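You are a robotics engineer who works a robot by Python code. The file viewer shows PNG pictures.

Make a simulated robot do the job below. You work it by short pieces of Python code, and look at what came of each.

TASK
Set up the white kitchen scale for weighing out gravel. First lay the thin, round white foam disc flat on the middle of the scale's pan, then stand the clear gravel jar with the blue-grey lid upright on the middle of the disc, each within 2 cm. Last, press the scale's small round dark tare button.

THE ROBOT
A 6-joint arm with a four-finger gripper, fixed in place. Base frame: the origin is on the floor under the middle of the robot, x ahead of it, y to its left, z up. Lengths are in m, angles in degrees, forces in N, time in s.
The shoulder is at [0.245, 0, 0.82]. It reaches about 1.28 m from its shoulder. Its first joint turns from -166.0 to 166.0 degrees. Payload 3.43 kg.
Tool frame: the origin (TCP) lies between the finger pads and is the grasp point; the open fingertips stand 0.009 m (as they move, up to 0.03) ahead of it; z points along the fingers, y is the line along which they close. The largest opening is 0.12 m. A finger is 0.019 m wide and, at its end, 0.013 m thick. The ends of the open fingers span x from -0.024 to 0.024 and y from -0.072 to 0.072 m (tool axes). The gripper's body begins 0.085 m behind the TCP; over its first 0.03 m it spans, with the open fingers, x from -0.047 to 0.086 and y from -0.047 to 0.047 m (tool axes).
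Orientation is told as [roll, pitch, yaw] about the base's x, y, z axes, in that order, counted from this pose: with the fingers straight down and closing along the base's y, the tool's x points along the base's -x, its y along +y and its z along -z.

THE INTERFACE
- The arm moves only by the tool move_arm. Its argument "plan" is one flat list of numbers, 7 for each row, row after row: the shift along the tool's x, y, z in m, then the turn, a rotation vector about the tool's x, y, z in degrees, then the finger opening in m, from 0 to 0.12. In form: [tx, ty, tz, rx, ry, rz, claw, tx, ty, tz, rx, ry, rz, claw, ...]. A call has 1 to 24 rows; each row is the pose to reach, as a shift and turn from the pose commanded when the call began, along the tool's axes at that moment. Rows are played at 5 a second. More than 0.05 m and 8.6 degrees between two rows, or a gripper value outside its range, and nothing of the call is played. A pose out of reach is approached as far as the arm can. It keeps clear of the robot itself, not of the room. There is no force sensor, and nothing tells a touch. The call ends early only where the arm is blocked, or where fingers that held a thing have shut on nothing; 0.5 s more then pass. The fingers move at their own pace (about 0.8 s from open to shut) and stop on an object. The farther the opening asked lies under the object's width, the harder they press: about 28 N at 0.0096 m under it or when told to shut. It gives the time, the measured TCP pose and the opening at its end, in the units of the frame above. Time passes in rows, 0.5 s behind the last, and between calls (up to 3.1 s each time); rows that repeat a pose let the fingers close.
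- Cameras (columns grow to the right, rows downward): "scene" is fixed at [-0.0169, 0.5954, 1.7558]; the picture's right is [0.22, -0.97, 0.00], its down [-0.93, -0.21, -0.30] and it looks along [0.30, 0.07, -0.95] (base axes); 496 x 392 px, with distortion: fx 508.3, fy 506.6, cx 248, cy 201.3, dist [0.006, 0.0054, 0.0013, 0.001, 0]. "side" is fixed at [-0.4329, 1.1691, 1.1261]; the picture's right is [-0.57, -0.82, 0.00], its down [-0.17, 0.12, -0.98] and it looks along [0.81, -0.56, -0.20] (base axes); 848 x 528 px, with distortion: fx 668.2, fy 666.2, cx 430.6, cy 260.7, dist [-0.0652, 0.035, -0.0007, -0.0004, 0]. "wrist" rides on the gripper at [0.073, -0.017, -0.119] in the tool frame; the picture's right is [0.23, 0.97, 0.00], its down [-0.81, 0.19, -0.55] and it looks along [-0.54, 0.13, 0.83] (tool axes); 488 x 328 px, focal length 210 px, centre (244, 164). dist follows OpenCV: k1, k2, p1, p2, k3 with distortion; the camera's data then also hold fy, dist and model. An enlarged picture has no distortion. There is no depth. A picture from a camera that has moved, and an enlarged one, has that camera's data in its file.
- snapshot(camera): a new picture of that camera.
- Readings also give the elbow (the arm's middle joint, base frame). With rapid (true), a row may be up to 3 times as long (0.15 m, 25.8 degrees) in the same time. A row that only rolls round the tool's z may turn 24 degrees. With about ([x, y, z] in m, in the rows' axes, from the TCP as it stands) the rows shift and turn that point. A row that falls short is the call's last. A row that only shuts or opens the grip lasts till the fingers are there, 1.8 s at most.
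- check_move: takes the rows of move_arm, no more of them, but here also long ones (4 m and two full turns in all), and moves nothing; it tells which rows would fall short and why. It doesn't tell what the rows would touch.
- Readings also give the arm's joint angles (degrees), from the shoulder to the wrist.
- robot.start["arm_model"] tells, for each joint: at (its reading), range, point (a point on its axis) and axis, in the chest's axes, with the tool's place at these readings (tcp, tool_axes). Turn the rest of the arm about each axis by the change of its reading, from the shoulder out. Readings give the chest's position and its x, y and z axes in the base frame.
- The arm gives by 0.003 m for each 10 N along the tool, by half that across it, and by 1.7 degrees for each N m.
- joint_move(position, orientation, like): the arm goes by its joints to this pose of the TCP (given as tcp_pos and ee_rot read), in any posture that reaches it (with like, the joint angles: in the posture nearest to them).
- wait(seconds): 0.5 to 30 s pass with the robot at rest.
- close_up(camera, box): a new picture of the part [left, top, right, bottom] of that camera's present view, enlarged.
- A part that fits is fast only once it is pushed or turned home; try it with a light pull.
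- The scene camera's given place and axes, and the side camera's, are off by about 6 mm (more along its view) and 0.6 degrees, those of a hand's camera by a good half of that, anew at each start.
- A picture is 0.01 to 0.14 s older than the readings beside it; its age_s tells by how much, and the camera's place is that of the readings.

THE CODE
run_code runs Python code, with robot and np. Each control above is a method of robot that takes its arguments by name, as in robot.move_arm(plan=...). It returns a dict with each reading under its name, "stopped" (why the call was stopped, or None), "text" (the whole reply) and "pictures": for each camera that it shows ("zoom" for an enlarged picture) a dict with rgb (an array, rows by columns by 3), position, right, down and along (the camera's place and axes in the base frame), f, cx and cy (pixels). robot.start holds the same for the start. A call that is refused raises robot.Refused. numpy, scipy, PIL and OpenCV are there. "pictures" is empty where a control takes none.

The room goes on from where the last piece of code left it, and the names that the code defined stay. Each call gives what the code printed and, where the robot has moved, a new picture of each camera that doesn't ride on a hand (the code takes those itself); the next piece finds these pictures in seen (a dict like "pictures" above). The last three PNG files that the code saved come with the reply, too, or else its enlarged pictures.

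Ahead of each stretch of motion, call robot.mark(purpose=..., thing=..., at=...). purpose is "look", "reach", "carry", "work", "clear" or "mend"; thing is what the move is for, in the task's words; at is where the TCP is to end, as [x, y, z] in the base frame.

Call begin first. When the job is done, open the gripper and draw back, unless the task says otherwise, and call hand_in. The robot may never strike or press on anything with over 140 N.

Request:
begin()

```text
The code runs in /workdir/runs/start0.
time_s: 0.0
tcp_pos: [0.2351, 0.3962, 1.1541]
ee_rot: [0.2, 0.1, 0.0]
width: 0.1196
joint angles: [-94.1, -15.5, 0.0, 76.8, -0.7, 89.9, 94.1]
elbow: [0.2548, -0.1331, 1.2988]
chest position: [0.2554, -0.0009, 0.8166]
chest axes: [[0.9999, -0.0002, -0.0132], [0.0002, 1.0, 0.0], [0.0132, 0.0, 0.9999]]
at 0 s; pictures: scene, side
```

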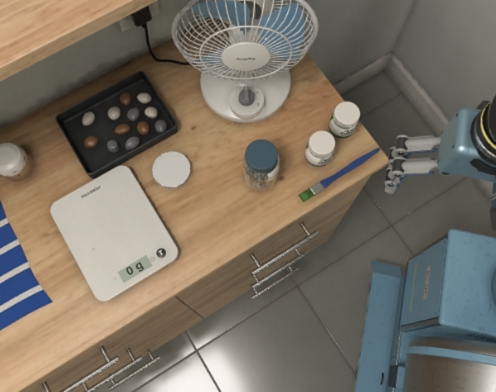

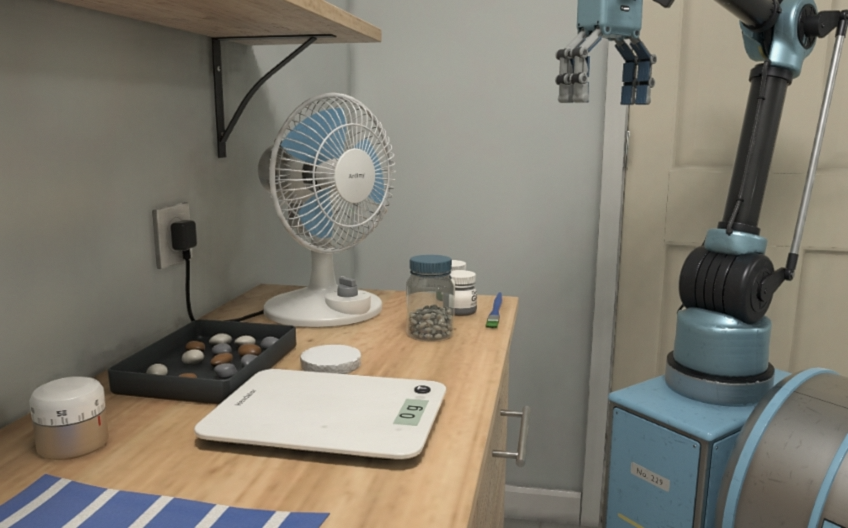

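```python
from PIL import Image
import json
s=robot.start
print({k:v for k,v in s.items() if k not in('pictures','text')})
for c,p in s['pictures'].items():
    print(c,{k:v for k,v in p.items() if k!='rgb'})
def save(p,name,scale=1):
    im=Image.fromarray(np.asarray(p['rgb']).astype(np.uint8))
    if scale!=1: im=im.resize((int(im.width*scale),int(im.height*scale)),Image.LANCZOS)
    im.save(name)
z1=robot.close_up(camera='scene',box=[30,130,230,310]); 
z2=robot.close_up(camera='side',box=[180,230,500,470]);
w=robot.snapshot(camera='wrist')
for z in (z1,z2,w):
    for c,p in z['pictures'].items():
        print(c,{k:v for k,v in p.items() if k!='rgb'},np.asarray(p['rgb']).shape)
save(z1['pictures']['zoom'],'a.png');save(z2['pictures']['zoom'],'b.png');save(w['pictures']['wrist'],'c.png',2)
```

```text
{'stopped': None, 'time_s': 0.0, 'tcp_pos': [0.2351, 0.3962, 1.1541], 'ee_rot': [0.2, 0.1, 0.0], 'width': 0.1196, 'joint angles': [-94.1, -15.5, 0.0, 76.8, -0.7, 89.9, 94.1], 'elbow': [0.2548, -0.1331, 1.2988], 'chest position': [0.2554, -0.0009, 0.8166], 'chest axes': [[0.9999, -0.0002, -0.0132], [0.0002, 1.0, 0.0], [0.0132, 0.0, 0.9999]], 'arm_model': {'at': [-94.14, -15.47, 0.0, 76.83, -0.71, 89.94, 94.15], 'range': [[-164.0, 164.0], [-52.0, 84.0], [0.0, 0.0], [28.0, 167.0], [-164.0, 164.0], [-115.0, 115.0], [-172.0, 172.0]], 'point': [[-0.0087, 0.0, -0.1566], [-0.0109, 0.0, 0.0034], [-0.0099, -0.0398, 0.1475], [-0.0076, -0.1326, 0.4836], [-0.04, 0.2965, 0.5839], [-0.0472, 0.3962, 0.5838], [-0.0455, 0.3963, 0.5188]], 'axis': [[0.0132, 0.0, -0.9999], [0.0, 0.0, 0.0], [0.0, 0.0, 0.0], [0.0, 0.0, 0.0], [-0.0721, 0.9974, -0.0009], [-0.9971, -0.0721, -0.0255], [0.0255, 0.002, -0.9997]], 'slides': [False, False, False, False, False, False, False], 'tcp': [-0.041, 0.3967, 0.3409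], 'tool_axes': [[-0.9997, 0.0002, -0.0255], [0.0002, 1.0, 0.002], [0.0255, 0.002, -0.9997]]}}
scene {'position': array([-0.0169,  0.5954,  1.7558]), 'right': array([ 0.2226, -0.9749,  0.    ]), 'down': array([-0.9289, -0.2121, -0.3035]), 'along': array([ 0.2959,  0.0675, -0.9528]), 'f': 508.3, 'cx': 248.0, 'cy': 201.3, 'fy': 506.6, 'dist': array([0.006 , 0.0054, 0.0013, 0.001 , 0.    ]), 'model': 'radial', 'age_s': 0.069}
wrist {'position': array([0.1616, 0.3794, 1.2743]), 'right': array([-0.2306,  0.973 ,  0.003 ]), 'down': array([0.8119, 0.1907, 0.5517]), 'along': array([ 0.5362,  0.1297, -0.8341]), 'f': 210.0, 'cx': 244.0, 'cy': 164.0, 'age_s': 0.042}
side {'position': array([-0.4329,  1.1691,  1.1261]), 'right': array([-0.5672, -0.8236,  0.    ]), 'down': array([-0.1681,  0.1158, -0.979 ]), 'along': array([ 0.8062, -0.5553, -0.2041]), 'f': 668.2, 'cx': 430.6, 'cy': 260.7, 'fy': 666.2, 'dist': array([-0.0652,  0.035 , -0.0007, -0.0004,  0.    ]), 'model': 'radial', 'age_s': 0.069}
zoom {'position': array([-0.0169,  0.5954,  1.7558]), 'right': array([ 0.2226, -0.9749,  0.    ]), 'down': array([-0.9289, -0.2121, -0.3035]), 'along': array([ 0.2959,  0.0675, -0.9528]), 'f': 1091.8, 'cx': 501.4, 'cy': 153.8, 'age_s': 0.069} (388, 496, 3)
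zoom {'position': array([-0.4329,  1.1691,  1.1261]), 'right': array([-0.5672, -0.8236,  0.    ]), 'down': array([-0.1681,  0.1158, -0.979 ]), 'along': array([ 0.8062, -0.5553, -0.2041]), 'f': 1442.4, 'cx': 622.7, 'cy': 66.9, 'age_s': 0.069} (527, 848, 3)
wrist {'position': array([0.1616, 0.3794, 1.2743]), 'right': array([-0.2306,  0.973 ,  0.003 ]), 'down': array([0.8119, 0.1907, 0.5517]), 'along': array([ 0.5362,  0.1297, -0.8341]), 'f': 210.0, 'cx': 244.0, 'cy': 164.0, 'age_s': 0.042} (328, 488, 3)
at 0 s; pictures: a.png, b.png, c.png
```

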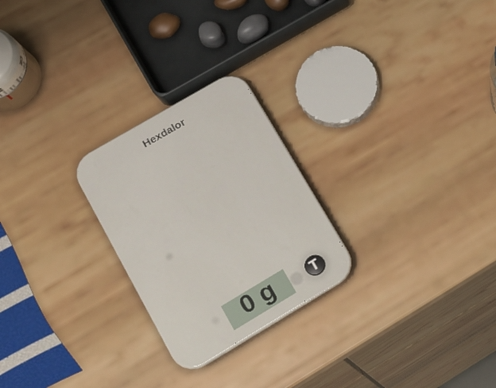

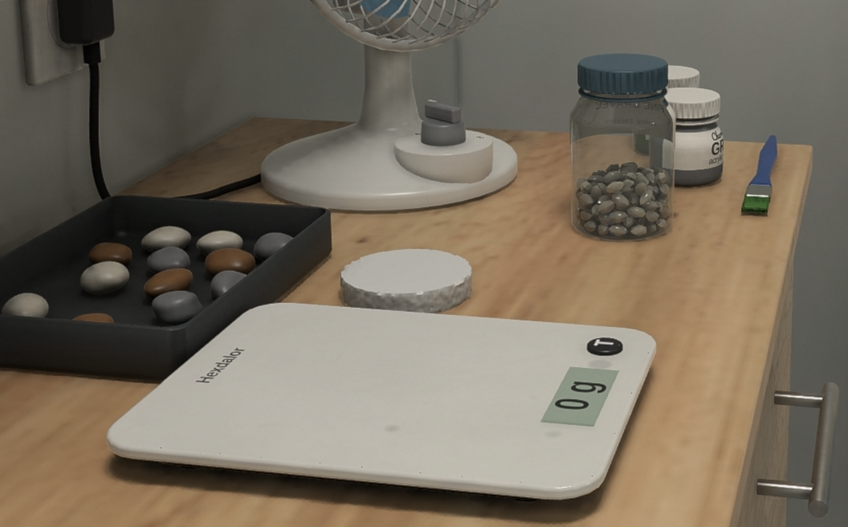

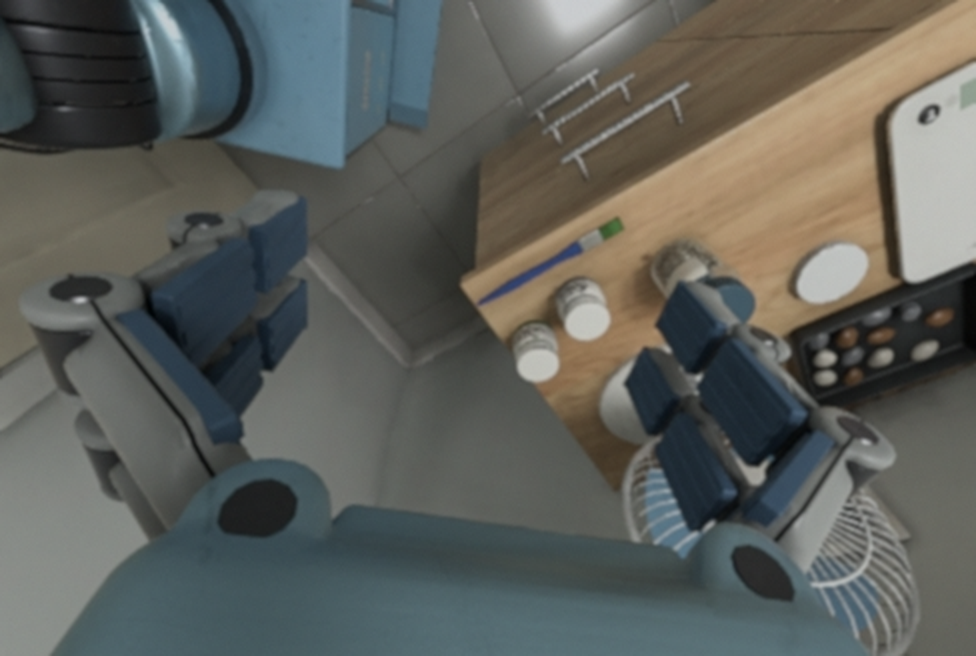

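```python
import cv2
def ray(p,u,v):
    if 'dist' in p:
        K=np.array([[p['f'],0,p['cx']],[0,p.get('fy',p['f']),p['cy']],[0,0,1.]])
        x,y=cv2.undistortPoints(np.array([[[u,v]]],float),K,np.array(p['dist'],float))[0,0]
    else:
        x=(u-p['cx'])/p['f'];y=(v-p['cy'])/p.get('fy',p['f'])
    d=x*np.array(p['right'])+y*np.array(p['down'])+np.array(p['along'])
    return np.array(p['position']),d/np.linalg.norm(d)
def proj(p,X):
    X=np.atleast_2d(X)-np.array(p['position'])
    c=np.stack([X@p['right'],X@p['down'],X@p['along']],1)
    K=np.array([[p['f'],0,p['cx']],[0,p.get('fy',p['f']),p['cy']],[0,0,1.]])
    return cv2.projectPoints(c,np.zeros(3),np.zeros(3),K,np.array(p.get('dist',np.zeros(5)),float))[0][:,0]
def tri(*rs):
    A=np.zeros((3,3));b=np.zeros(3)
    for o,d in rs:
        M=np.eye(3)-np.outer(d,d);A+=M;b+=M@o
    X=np.linalg.solve(A,b)
    return X,[round(float(np.linalg.norm(np.cross(X-o,d))),4) for o,d in rs]
def onz(p,u,v,z):
    o,d=ray(p,u,v);return o+d*(z-o[2])/d[2]
def zoom(cam,box):
    return robot.close_up(camera=cam,box=box)['pictures']['zoom']
Z1=z1['pictures']['zoom'];Z2=z2['pictures']['zoom'];W0=w['pictures']['wrist']
sa=zoom('scene',[130,135,215,205]); sb=zoom('side',[270,320,412,408]); sc=zoom('scene',[220,130,305,200])
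save(sa,'a.png',2);save(sb,'b.png');save(sc,'c.png',2)
print('button',tri(ray(Z1,315,264),ray(Z2,604,344),ray(W0,929/2,114/2)))
print('disc',tri(ray(Z1,336.5,84.5),ray(Z2,406.5,268),ray(W0,832/2,273/2)))
```

```text
button (array([0.1259752 , 0.79156645, 0.84448313]), [0.0091, 0.0032, 0.0114])
disc (array([0.2891072 , 0.81946189, 0.83982277]), [0.0087, 0.004, 0.0116])
at 0 s; pictures: a.png, b.png, c.png
```

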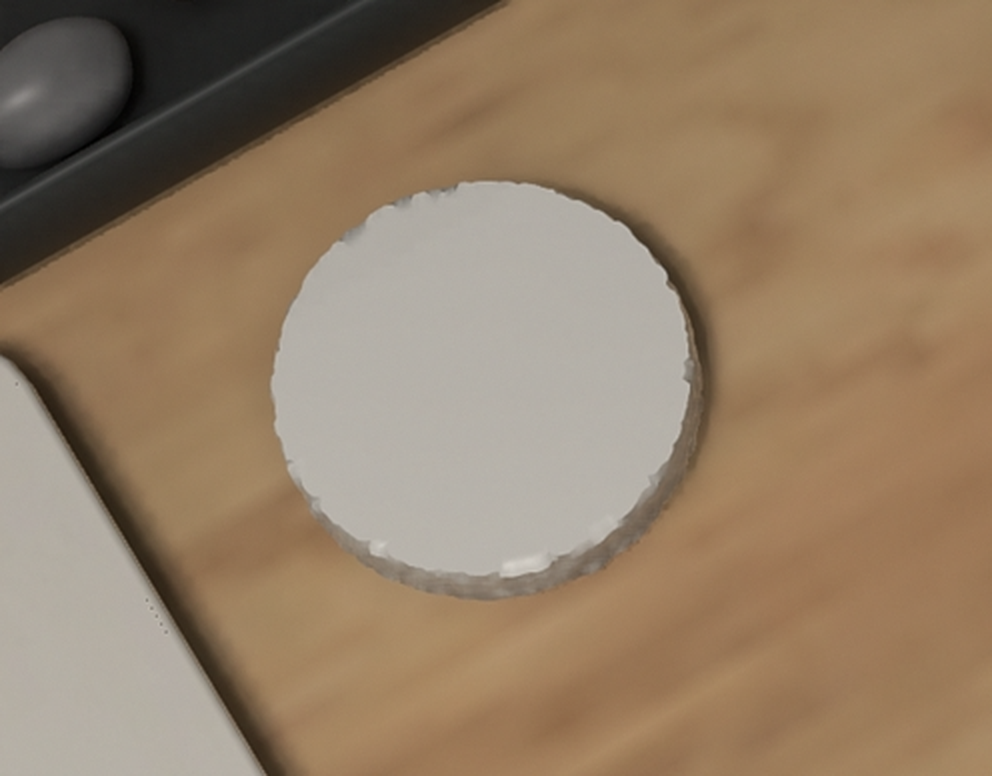

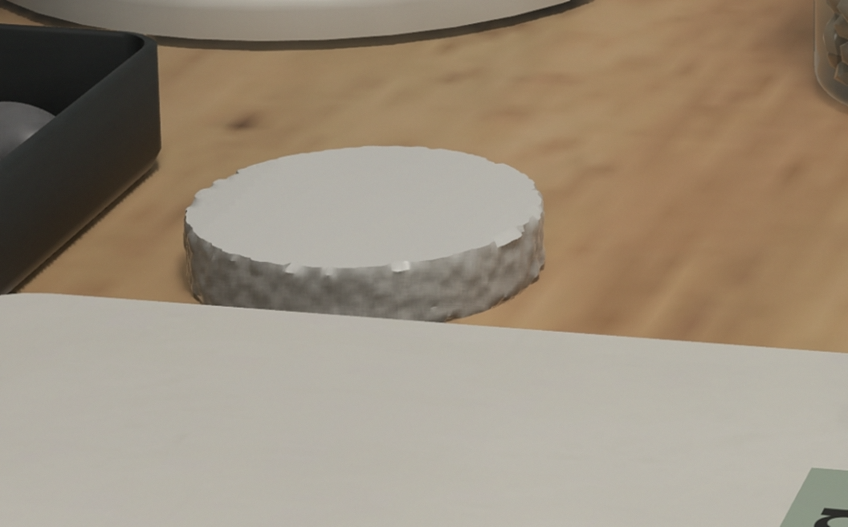

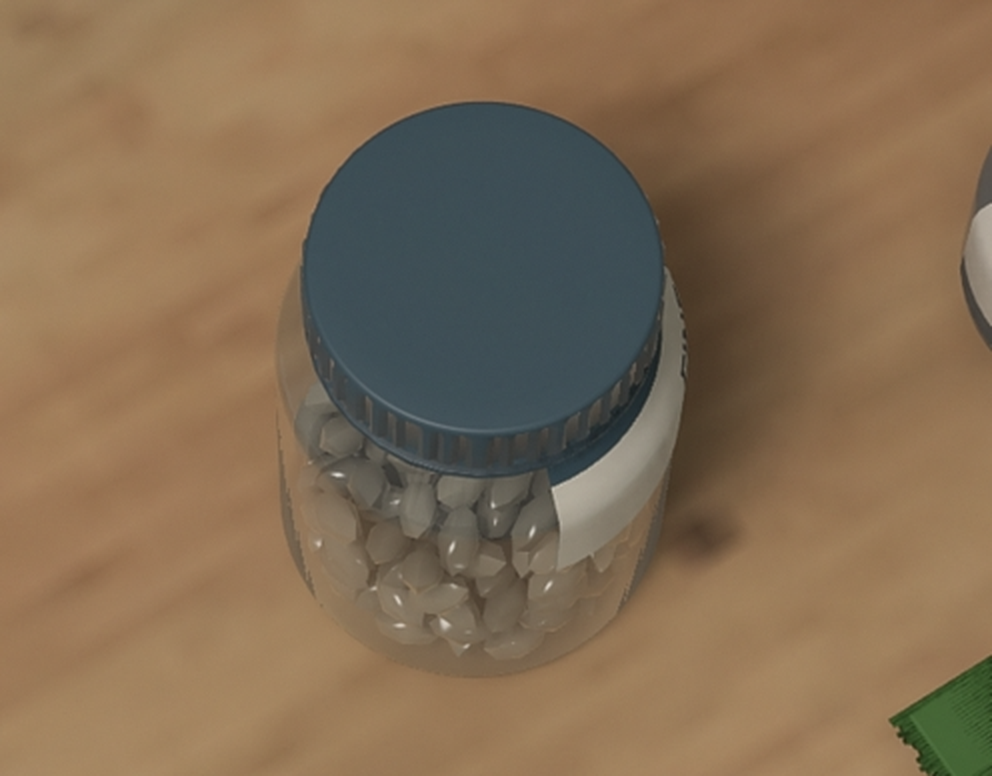

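```python
from PIL import ImageDraw
from scipy.spatial.transform import Rotation as Rot
R0=np.diag([-1.,1,-1])
def Rof(rpy): return Rot.from_euler('xyz',rpy,degrees=True).as_matrix()@R0
def draw(p,pts,name,scale=1,col='red'):
    im=Image.fromarray(np.asarray(p['rgb']).astype(np.uint8))
    im=im.resize((int(im.width*scale),int(im.height*scale)),Image.LANCZOS)
    d=ImageDraw.Draw(im)
    if len(pts):
      for u,v in (proj(p,np.array(pts))+0.5)*scale-0.5:
        d.ellipse([u-1.5,v-1.5,u+1.5,v+1.5],fill=col)
    im.save(name)
ga=zoom('scene',[370,105,496,215]); gb=zoom('side',[520,0,700,120])
T=np.array(s['tcp_pos']);R=Rof(s['ee_rot'])
pts=[T]+[T+R@np.array([a*0.024,b*c,0.009]) for a in(-1,1) for b in(-1,1) for c in (0.06,0.072)]
draw(ga,pts,'a.png',2);draw(gb,pts,'b.png')
jb=zoom('side',[370,240,530,350]);save(jb,'c.png')
print(robot.start['text'])
```

```text
time_s: 0.0
tcp_pos: [0.2351, 0.3962, 1.1541]
ee_rot: [0.2, 0.1, 0.0]
width: 0.1196
joint angles: [-94.1, -15.5, 0.0, 76.8, -0.7, 89.9, 94.1]
elbow: [0.2548, -0.1331, 1.2988]
chest position: [0.2554, -0.0009, 0.8166]
chest axes: [[0.9999, -0.0002, -0.0132], [0.0002, 1.0, 0.0], [0.0132, 0.0, 0.9999]]
at 0 s; pictures: a.png, b.png, c.png
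```

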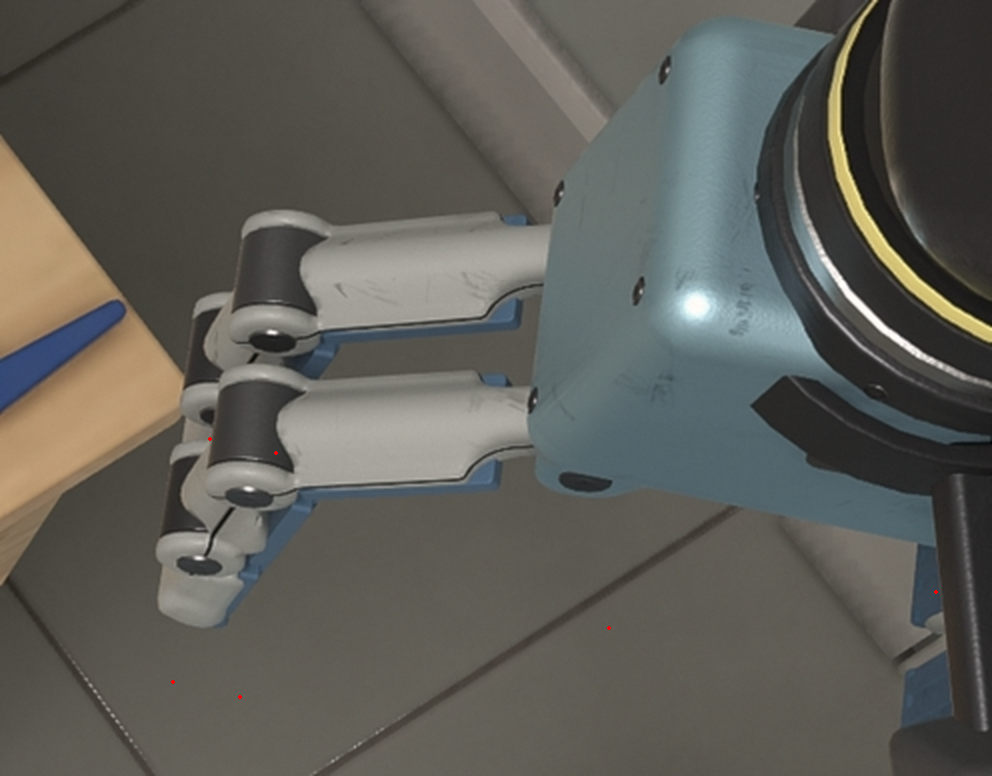

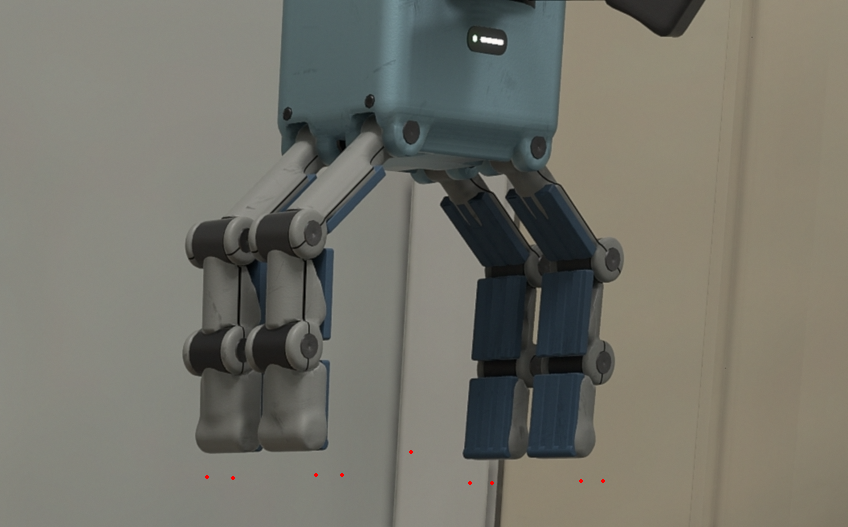

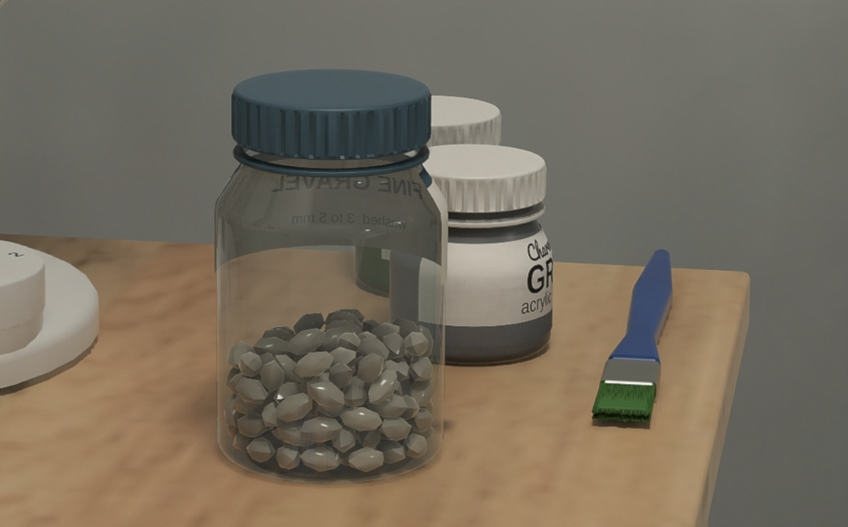

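```python
wa=zoom('wrist',[220,100,370,200]); wb=zoom('wrist',[368,20,488,100]); wc=zoom('wrist',[368,100,488,180])
save(wa,'a.png',2);save(wb,'b.png',2);save(wc,'c.png',2)
print(wa['rgb'].shape)
```

```text
(328, 488, 3)
at 0 s; pictures: a.png, b.png, c.png
```

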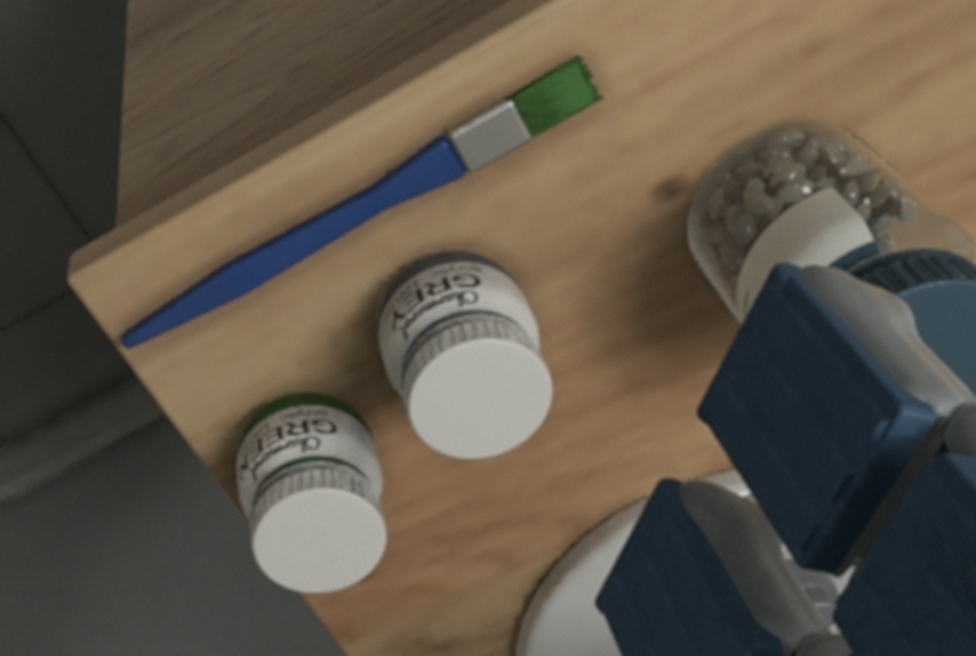

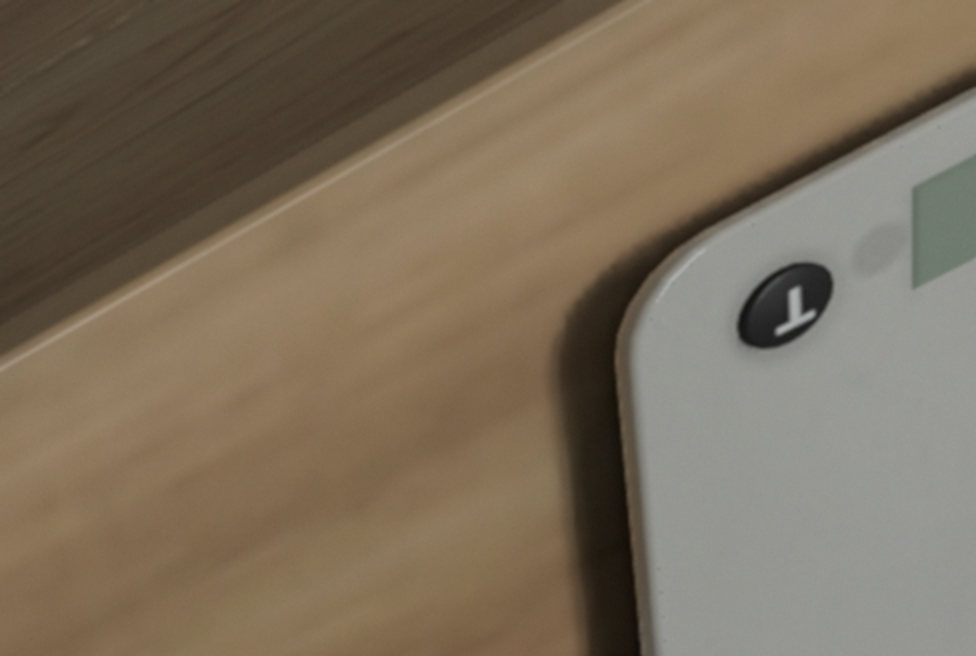

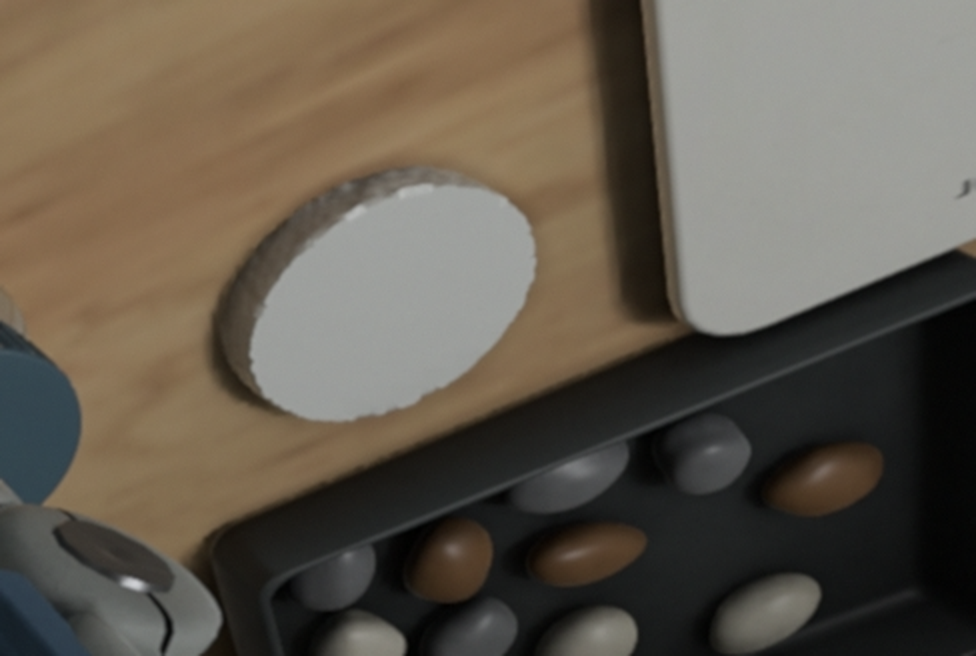

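```python
sd=zoom('scene',[280,95,410,205]); se=zoom('scene',[100,225,190,305]); sf=zoom('side',[340,365,490,465])
save(sd,'a.png',2);save(se,'b.png',2);save(sf,'c.png',1)
```

```text
at 0 s; pictures: a.png, b.png, c.png
```

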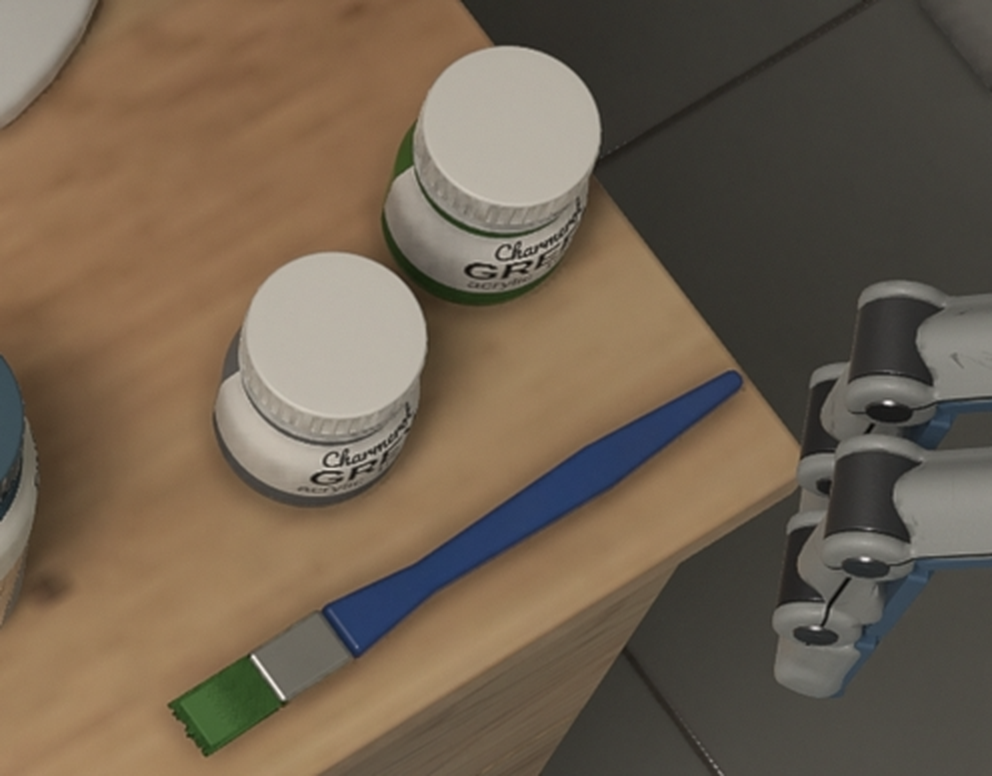

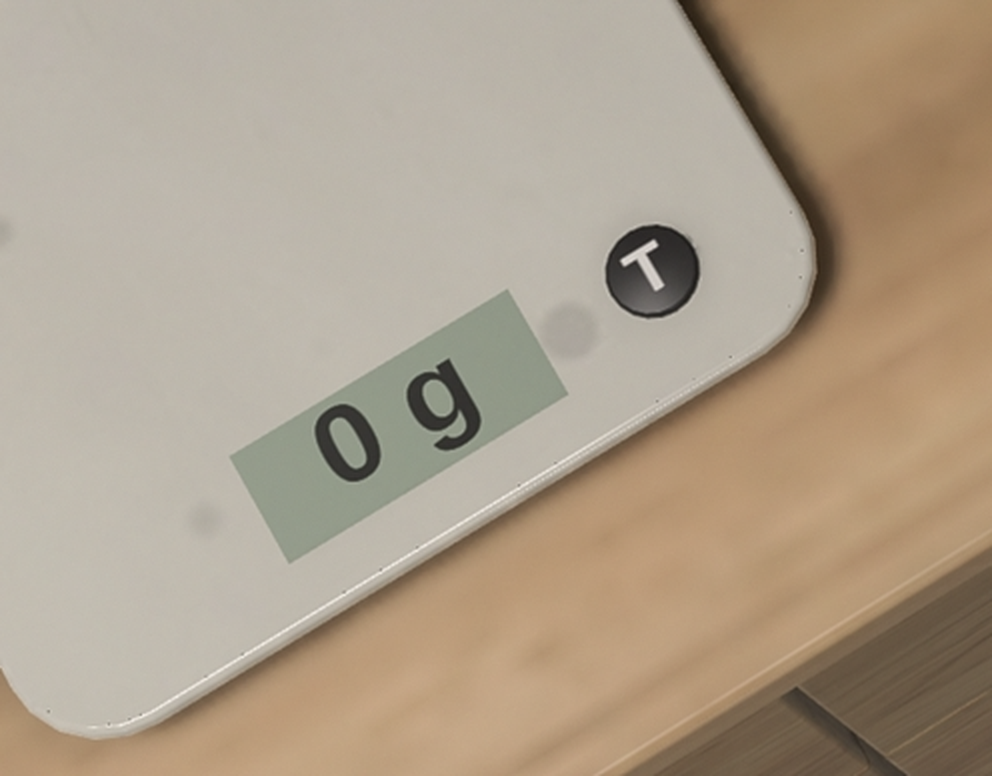

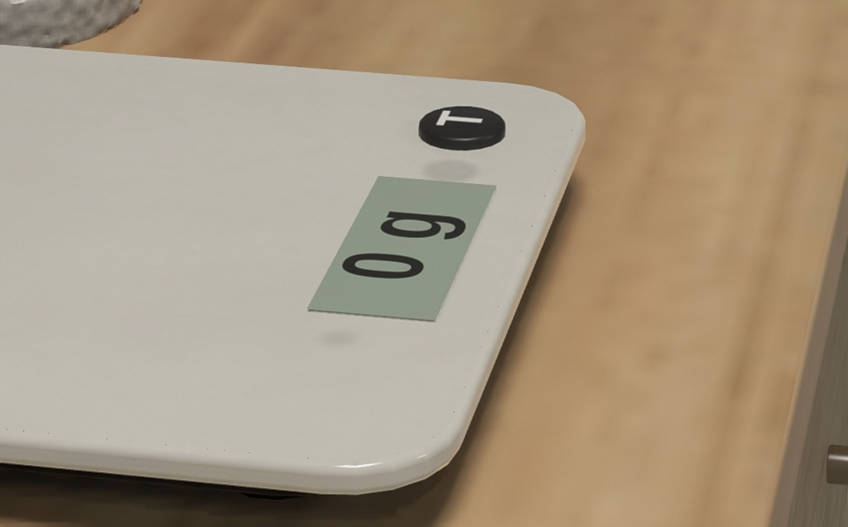

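```python
from scipy.optimize import least_squares
# observation: (name, camkey, pic, u, v, sigma_px, toolpose)
OBS=[]
pose0=(np.array(s['tcp_pos']),Rof(s['ee_rot']))
def ob(name,cam,p,u,v,sc_=1,sig=1.0,pose=None):
    OBS.append((name,cam,p,(u+0.5)/sc_-0.5,(v+0.5)/sc_-0.5,sig,pose or pose0))
def S(n,p,u,v,sig=1,pose=None): ob(n,'scene',p,u,v,2,sig,pose)
def D(n,p,u,v,sig=1.5,pose=None): ob(n,'side',p,u,v,1,sig,pose)
def Wr(n,p,u,v,sig=1,pose=None): ob(n,'wrist',p,u,v,2,sig,pose)
S('dA',se,508,290);D('dA',sf,379,176.5);Wr('dA',wb,914,289)
S('dB',se,568,394);D('dB',sf,496,185.5);Wr('dB',wb,913,187)
S('dC',se,290,563);D('dC',sf,435,320)
S('dD',se,230,456);D('dD',sf,308,309.5)
S('Tf',se,660,290);D('Tf',sf,482,121);Wr('Tf',wb,795,287)
S('Tt',se,639,251);D('Tt',sf,440,117.5);Wr('Tt',wb,796,326)
S('disc',sa,482,378);D('disc',sb,364,204,2);Wr('disc',wc,393,302,1.5)
S('grey',sd,334,336);D('grey',jb,482,162,3);Wr('grey',wa,480,397)
S('green',sd,510,126);D('green',jb,441,111,3);Wr('green',wa,319,539)
S('btip',sd,738,379);D('btip',jb,661,252,3);Wr('btip',wa,125,341)
S('fi',sd,252,656);D('fi',jb,604,381);Wr('fi',wa,529,136)
S('fo',sd,284,699);D('fo',jb,655,384);Wr('fo',wa,511,101)
S('knot',sd,46,586,2);Wr('knot',wa,672,188,2)
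S('lid',sc,484,265);D('lid',jb,331,89,2)
# gripper (open)
S('g+pad+',ga,226,626,3);D('g+pad+',gb,329,449,3);Wr('g+pad+',wa,777,265,3)
D('g-pad+',gb,572,457,3);Wr('g-pad+',W0,305,197,1)
D('g-pad-',gb,464,457,3);Wr('g-pad-',W0,306,325,1);Wr('g+pad-',wa,598,603,3)
S('g+p1',ga,199,565);D('g+p1',gb,309,347);Wr('g+p1',wc,114,555,1.5)
S('g+p2',ga,249,495);D('g+p2',gb,314,233);Wr('g+p2',W0,857,430)
S('g+p3',ga,585,481);D('g+p3',gb,411,132);Wr('g+p3',W0,764,573,2)
D('g-p1',gb,604,362);Wr('g-p1',W0,203,220)
D('g-p2',gb,613,259);Wr('g-p2',W0,81,290)
D('g-p3',gb,538,147);Wr('g-p3',W0,257,508,2)
def corr(p,c):
    M=np.stack([p['right'],p['down'],p['along']],1)
    M2=M@Rot.from_rotvec(c[3:]).as_matrix()
    q=dict(p);q['position']=np.array(p['position'])+M@c[:3];q['right'],q['down'],q['along']=M2.T
    return q
CI={'scene':0,'side':1,'wrist':2}
LEVEL=[['dA','dB','dC','dD']]
def solve(verbose=True):
    global C,P,G
    names=sorted({o[0] for o in OBS if not o[0].startswith(('g+','g-'))})
    x0=[np.zeros(18),[0.024,0.06,0.009,0.025,0.068,-0.02,0.025,0.068,-0.055,0.03,0.03,-0.09]]
    for n in names: x0.append(tri(*[ray(o[2],o[3],o[4]) for o in OBS if o[0]==n])[0])
    x0=np.concatenate(x0)
    sg=np.array([.004,.004,.008]+[np.radians(.45)]*3);sg=np.concatenate([sg,sg,sg*0.55])
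    def unpack(x): return x[:18].reshape(3,6),x[18:30].reshape(4,3),dict(zip(names,x[30:].reshape(-1,3)))
    def f(x):
        C,G,P=unpack(x);r=[]
        for n,cam,p,u,v,sig,pose in OBS:
            if n.startswith(('g+','g-')):
                sy=1 if n[1]=='+' else -1
                if 'pad' in n: l=G[0]*[1 if n[-1]=='+' else -1,sy,1]
                else: l=G[int(n[-1])]*[1,sy,1]
                X=pose[0]+pose[1]@l
            else: X=P[n]
            r.append((proj(corr(p,C[CI[cam]]),X)[0]-[u,v])/sig)
        r.append(x[:18]/sg); r.append((G[0]-[0.0235,0.06,0.009])/0.0007)
        for L in LEVEL:
            z=np.array([P[k][2] for k in L]);r.append((z-z.mean())/0.0003)
        return np.concatenate(r)
    res=least_squares(f,x0,x_scale=0.003)
    C,G,P=unpack(res.x)
    cov=np.linalg.inv(res.jac.T@res.jac);sdv=np.sqrt(np.diag(cov))
    if verbose:
        np.set_printoptions(precision=4,suppress=True)
        print('cost',2*res.cost,len(res.fun)-len(x0));print(C[:,:3],np.degrees(C[:,3:]));print(G)
        for i,n in enumerate(names): print(n,P[n],sdv[30+3*i:33+3*i])
        for i,o in enumerate(OBS):
            if np.linalg.norm(res.fun[2*i:2*i+2])>2: print('res',o[0],o[1],res.fun[2*i:2*i+2])
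solve()
```

```text
cost 40.90076467244296 75
[[ 0.0039  0.002  -0.0079]
 [ 0.0055  0.0034  0.0029]
 [-0.0001 -0.      0.0037]] [[-0.7789 -0.2926  0.3271]
 [-0.2891 -0.0338 -0.0824]
 [-0.1312 -0.0985  0.3158]]
[[ 0.0234  0.0607  0.0089]
 [ 0.0247  0.073  -0.022 ]
 [ 0.0246  0.0737 -0.0562]
 [ 0.0249  0.0312 -0.0895]]
Tf [0.1168 0.7898 0.8404] [0.0014 0.0022 0.002 ]
Tt [0.1233 0.7958 0.8405] [0.0014 0.0022 0.002 ]
btip [0.4197 0.4287 0.8257] [0.0017 0.001  0.0025]
dA [0.1107 0.8188 0.8378] [0.0014 0.0023 0.002 ]
dB [0.094  0.802  0.8378] [0.0015 0.0022 0.002 ]
dC [0.0518 0.8443 0.8378] [0.0016 0.0024 0.002 ]
dD [0.0685 0.8611 0.8378] [0.0016 0.0025 0.002 ]
disc [0.2854 0.8191 0.8338] [0.0013 0.0024 0.0022]
fi [0.3089 0.5474 0.8257] [0.0012 0.0011 0.0022]
fo [0.2982 0.5362 0.8258] [0.0011 0.0011 0.0022]
green [0.4524 0.5089 0.8829] [0.0017 0.0011 0.0022]
grey [0.3814 0.5444 0.8827] [0.0014 0.0011 0.0021]
knot [0.3184 0.6069 0.8194] [0.002  0.0018 0.0045]
lid [0.3158 0.6474 0.9305] [0.001  0.0015 0.0017]
res grey side [-2.1344 -0.4318]
res green side [-2.0097 -0.4816]
at 0 s; pictures: none, as the robot has not moved
```

```python
def cs(p): return corr(p,C[0])
def cd(p): return corr(p,C[1])
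def cw(p): return corr(p,C[2])
SC0=s['pictures']['scene'];SD0=s['pictures']['side']
sg_=zoom('scene',[25,155,215,310])
im=np.asarray(sg_['rgb']).astype(np.uint8);hsv=cv2.cvtColor(im,cv2.COLOR_RGB2HSV)
m=((hsv[...,1]<45)&(hsv[...,2]>140)).astype(np.uint8)
m=cv2.morphologyEx(m,cv2.MORPH_OPEN,np.ones((3,3)))
cn=max(cv2.findContours(m,cv2.RETR_EXTERNAL,cv2.CHAIN_APPROX_NONE)[0],key=cv2.contourArea)[:,0]
pp=np.array([onz(cs(sg_),u,v,0.837) for u,v in cn])
rect=cv2.minAreaRect((pp[:,:2]*1000).astype(np.float32));print(rect,cv2.boxPoints(rect))
print('disc dia',np.linalg.norm(onz(cs(sa),272/2,380/2,.8338)-onz(cs(sa),692/2,378/2,.8338)))
print('lid dia',np.linalg.norm(onz(cs(sc),302/2,267/2,.928)-onz(cs(sc),666/2,267/2,.928)))
def onvert(p,u,v,X):
    o,d=ray(p,u,v);n=np.array([X[0]-o[0],X[1]-o[1],0]);n/=np.linalg.norm(n)
    return o+d*((X-o)@n)/(d@n)
for nm,u,v in [('lidL',232,95),('lidR',431,95),('lidbotL',232,138),('ring',234,153),('shoulderL',216,212),('shR',447,212),('botL',219,440),('botR',442,440)]:
    X=onvert(cd(jb),u,v,P['lid']);print(nm,X,np.linalg.norm((X-P['lid'])[:2]))
for nm,u,v in [('L',185,210),('Lb',187,270),('R',544,204),('Rb',545,262)]:
    X=onvert(cd(sb),u,v,P['disc']);print(nm,X,np.linalg.norm((X-P['disc'])[:2]))
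print('jar front bottom',[onz(cd(jb),330,480,z) for z in (0.819,0.82,0.821,0.822)])
print('tray corner',tri(ray(cd(SD0),296,328),ray(cs(SC0),177,125),ray(cw(wc),272/2,585/2)))
print('tray corner2',tri(ray(cd(SD0),226,381),ray(cs(SC0),91,175)))
print('fan hub',tri(ray(cd(SD0),357,176),ray(cs(SC0),245,59)))
print('shelf ray',ray(cd(SD0),381,30),ray(cd(SD0),381,42))
draw(cs(sg_),list(pp[::10])+[[rect[0][0]/1000,rect[0][1]/1000,.8375]],'a.png',2)
save(SC0,'b.png',2.5);save(SD0,'c.png',1.5)
```

```text
((142.0575714111328, 892.2529296875), (220.38316345214844, 169.86892700195312), 44.874942779541016) [[   4.044   874.6946]
 [ 123.897   754.3173]
 [ 280.0712  909.8112]
 [ 160.2182 1030.1885]]
disc dia 0.07429682374621858
lid dia 0.05819737449297956
lidL [0.3322 0.6713 0.9287] 0.029013523230435437
lidR [0.2992 0.6234 0.9288] 0.029205177036620525
lidbotL [0.3322 0.6714 0.9158] 0.029081177587305166
ring [0.3319 0.6709 0.9113] 0.02851745633535067
shoulderL [0.335  0.6754 0.8934] 0.03391662440352722
shR [0.2964 0.6193 0.8935] 0.03419930182050509
botL [0.3347 0.675  0.823 ] 0.0334611730460359
botR [0.2969 0.62   0.8231] 0.03332693264043936
L [0.3015 0.8528 0.8346] 0.037345322067431144
Lb [0.3016 0.8529 0.8213] 0.03744942918996611
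R [0.2693 0.7853 0.8318] 0.037433718193392966
Rb [0.2693 0.7854 0.8188] 0.03737914819395611
jar front bottom [array([0.2954, 0.6616, 0.819 ]), array([0.293 , 0.6633, 0.82  ]), array([0.2906, 0.665 , 0.821 ]), array([0.2882, 0.6666, 0.822 ])]
tray corner (array([0.3716, 0.829 , 0.8487]), [0.002, 0.0014, 0.0019])
tray corner2 (array([0.2372, 0.9646, 0.8469]), [0.0018, 0.0018])
fan hub (array([0.4279, 0.7006, 1.0404]), [0.0005, 0.0005])
shelf ray (array([-0.4343,  1.1634,  1.1222]), array([ 0.8555, -0.5026,  0.1242])) (array([-0.4343,  1.1634,  1.1222]), array([ 0.8573, -0.5034,  0.1079]))
at 0 s; pictures: a.png, b.png, c.png
```

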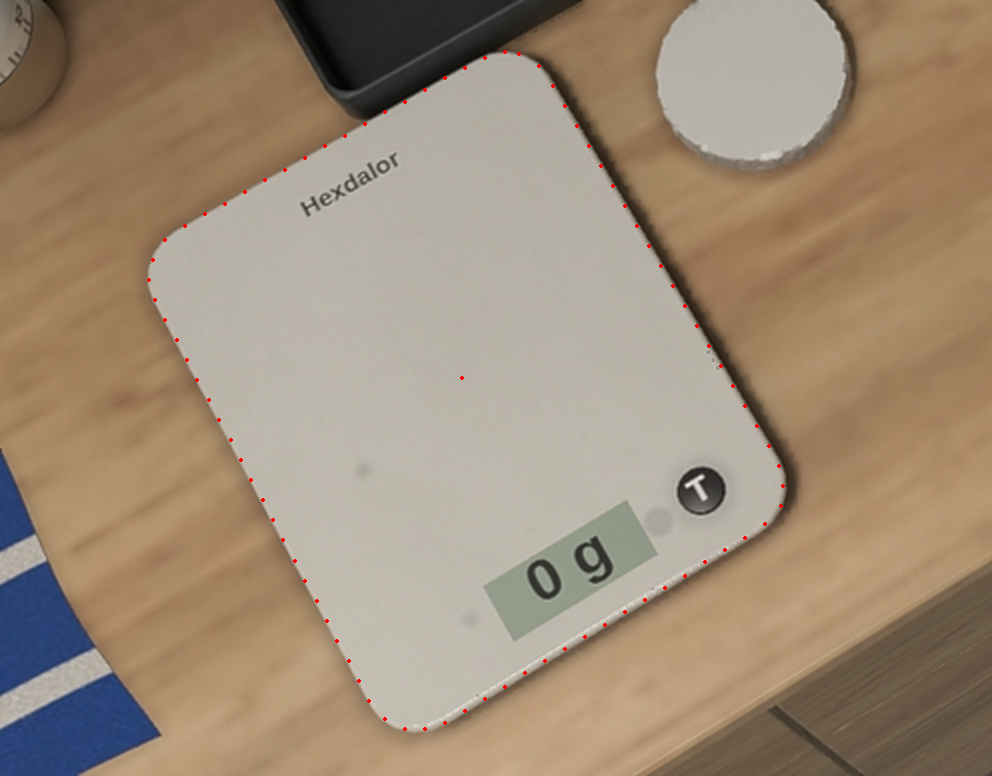

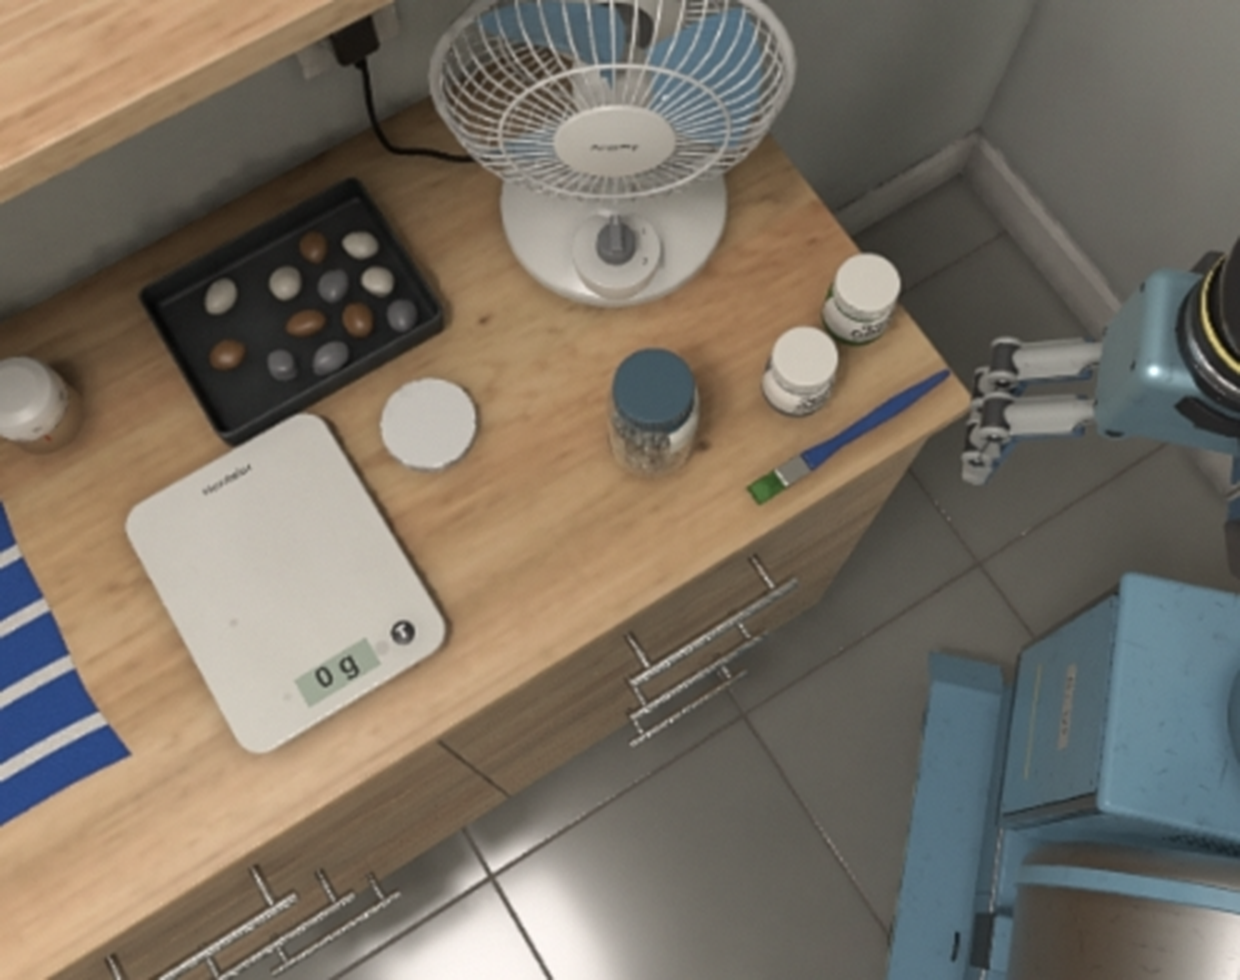

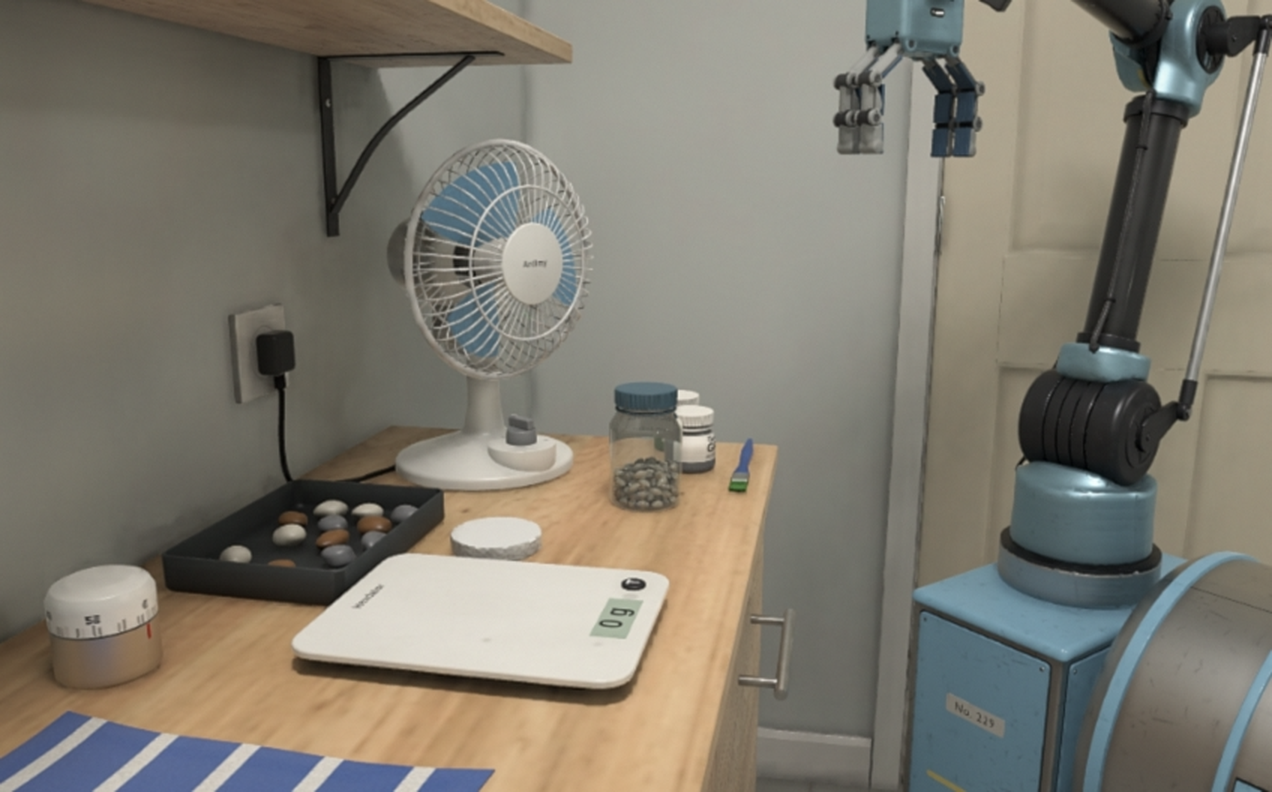

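```python
U=np.array([1,1,0])/2**.5;Wv=np.array([1,-1,0])/2**.5;Zv=np.array([0,0,1.])
o,d1=ray(cs(SC0),0,81);_,d2=ray(cs(SC0),157,0);n=np.cross(d1,d2)
for uv in [(381,42),(300,12)]:
    o2,d=ray(cd(SD0),*uv);X=o2+d*((o-o2)@n)/(d@n);print('shelf',X,X@U,X@Wv)
def tip(wd): # fingertip ahead of TCP
    dy=0.0425-(0.12-wd)/2;return 0.009+np.sqrt(0.054**2-dy**2)-0.0333
CMD=[np.array(s['tcp_pos']),Rof([0,0,0]),0.12]
from scipy.special import comb
def bez(ctrl,n=400):
    ctrl=np.array(ctrl);k=len(ctrl)-1;t=np.linspace(0,1,n)[:,None]
    return sum(comb(k,i)*t**i*(1-t)**(k-i)*ctrl[i] for i in range(k+1))
def sm(t): t=np.clip(t,0,1);return t*t*(3-2*t)
def seg(start,ctrl,R1,w1,n,rspan=(0,1),wspan=(0,1)):
    p0,Ra,w0=start
    c=bez([p0]+list(ctrl));L=np.r_[0,np.cumsum(np.linalg.norm(np.diff(c,axis=0),axis=1))]
    rv=Rot.from_matrix(Ra.T@R1).as_rotvec();out=[]
    for i in range(1,n+1):
        a=sm(i/n)
        p=np.array([np.interp(a*L[-1],L,c[:,j]) for j in range(3)])
        ar=sm((i/n-rspan[0])/(rspan[1]-rspan[0]));aw=sm((i/n-wspan[0])/(wspan[1]-wspan[0]))
        out.append([p,Ra@Rot.from_rotvec(rv*ar).as_matrix(),w0+(w1-w0)*aw])
    # openings change in steps of 3 mm or more
    last=w0
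    for r in out:
        if abs(r[2]-w1)<0.0035: r[2]=w1 if (abs(w1-w0)>1e-9 and abs(r[2]-w0)>1e-9) else last
        elif abs(r[2]-last)<0.0035: r[2]=last
        last=r[2]
    return out
def rows(path):
    p0,Ra,_=CMD;pl=[]
    for p,R,wd in path:
        pl+=list(Ra.T@(p-p0))+list(Rot.from_matrix(Ra.T@R).as_rotvec(degrees=True))+[wd]
    return [float(x) for x in pl]
def go(path):
    global CMD,last
    last=robot.move_arm(plan=rows(path));CMD=list(path[-1])
    print(last['text']);print('cmd',CMD[0],'err',np.array(last['tcp_pos'])-CMD[0],'stopped',last['stopped'])
    return last
R45=Rof([0,0,45])
disc=P['disc'].copy()
pre=np.array([disc[0],disc[1],0.885])
path=seg(CMD,[np.array([0.25,0.66,1.12]),pre+[0,0,0.16],pre],R45,0.094,18,rspan=(0,0.8),wspan=(0.2,0.7))
for p,R,wd in path: print(p,round(wd,4))
print(np.linalg.norm(np.diff([p[0] for p in path],axis=0),axis=1).max())
print(robot.check_move(plan=rows(path))['text'])
```

```text
shelf [0.5731 0.5719 1.249 ] 0.809592620948774 0.0008607347771745858
shelf [0.3233 0.8273 1.245 ] 0.8136522227768886 -0.35638627372663356
[0.2354 0.4011 1.1535] 0.12
[0.2362 0.4149 1.1516] 0.12
[0.2376 0.4366 1.1484] 0.12
[0.2396 0.4649 1.1438] 0.12
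[0.2422 0.4987 1.1376] 0.12
[0.2456 0.5367 1.1295] 0.1154
[0.2497 0.5776 1.1191] 0.1117
[0.2544 0.62   1.1058] 0.1074
[0.2597 0.6623 1.0893] 0.1032
[0.2653 0.7029 1.0689] 0.0993
[0.271  0.7397 1.0443] 0.094
[0.2761 0.7705 1.0156] 0.094
[0.2803 0.7934 0.9844] 0.094
[0.2831 0.8079 0.9533] 0.094
[0.2846 0.8154 0.9256] 0.094
[0.2853 0.8183 0.9039] 0.094
[0.2854 0.8191 0.8899] 0.094
[0.2854 0.8191 0.885 ] 0.094
0.04579181984309705
every row is in reach
at 0 s; pictures: scene, side
```

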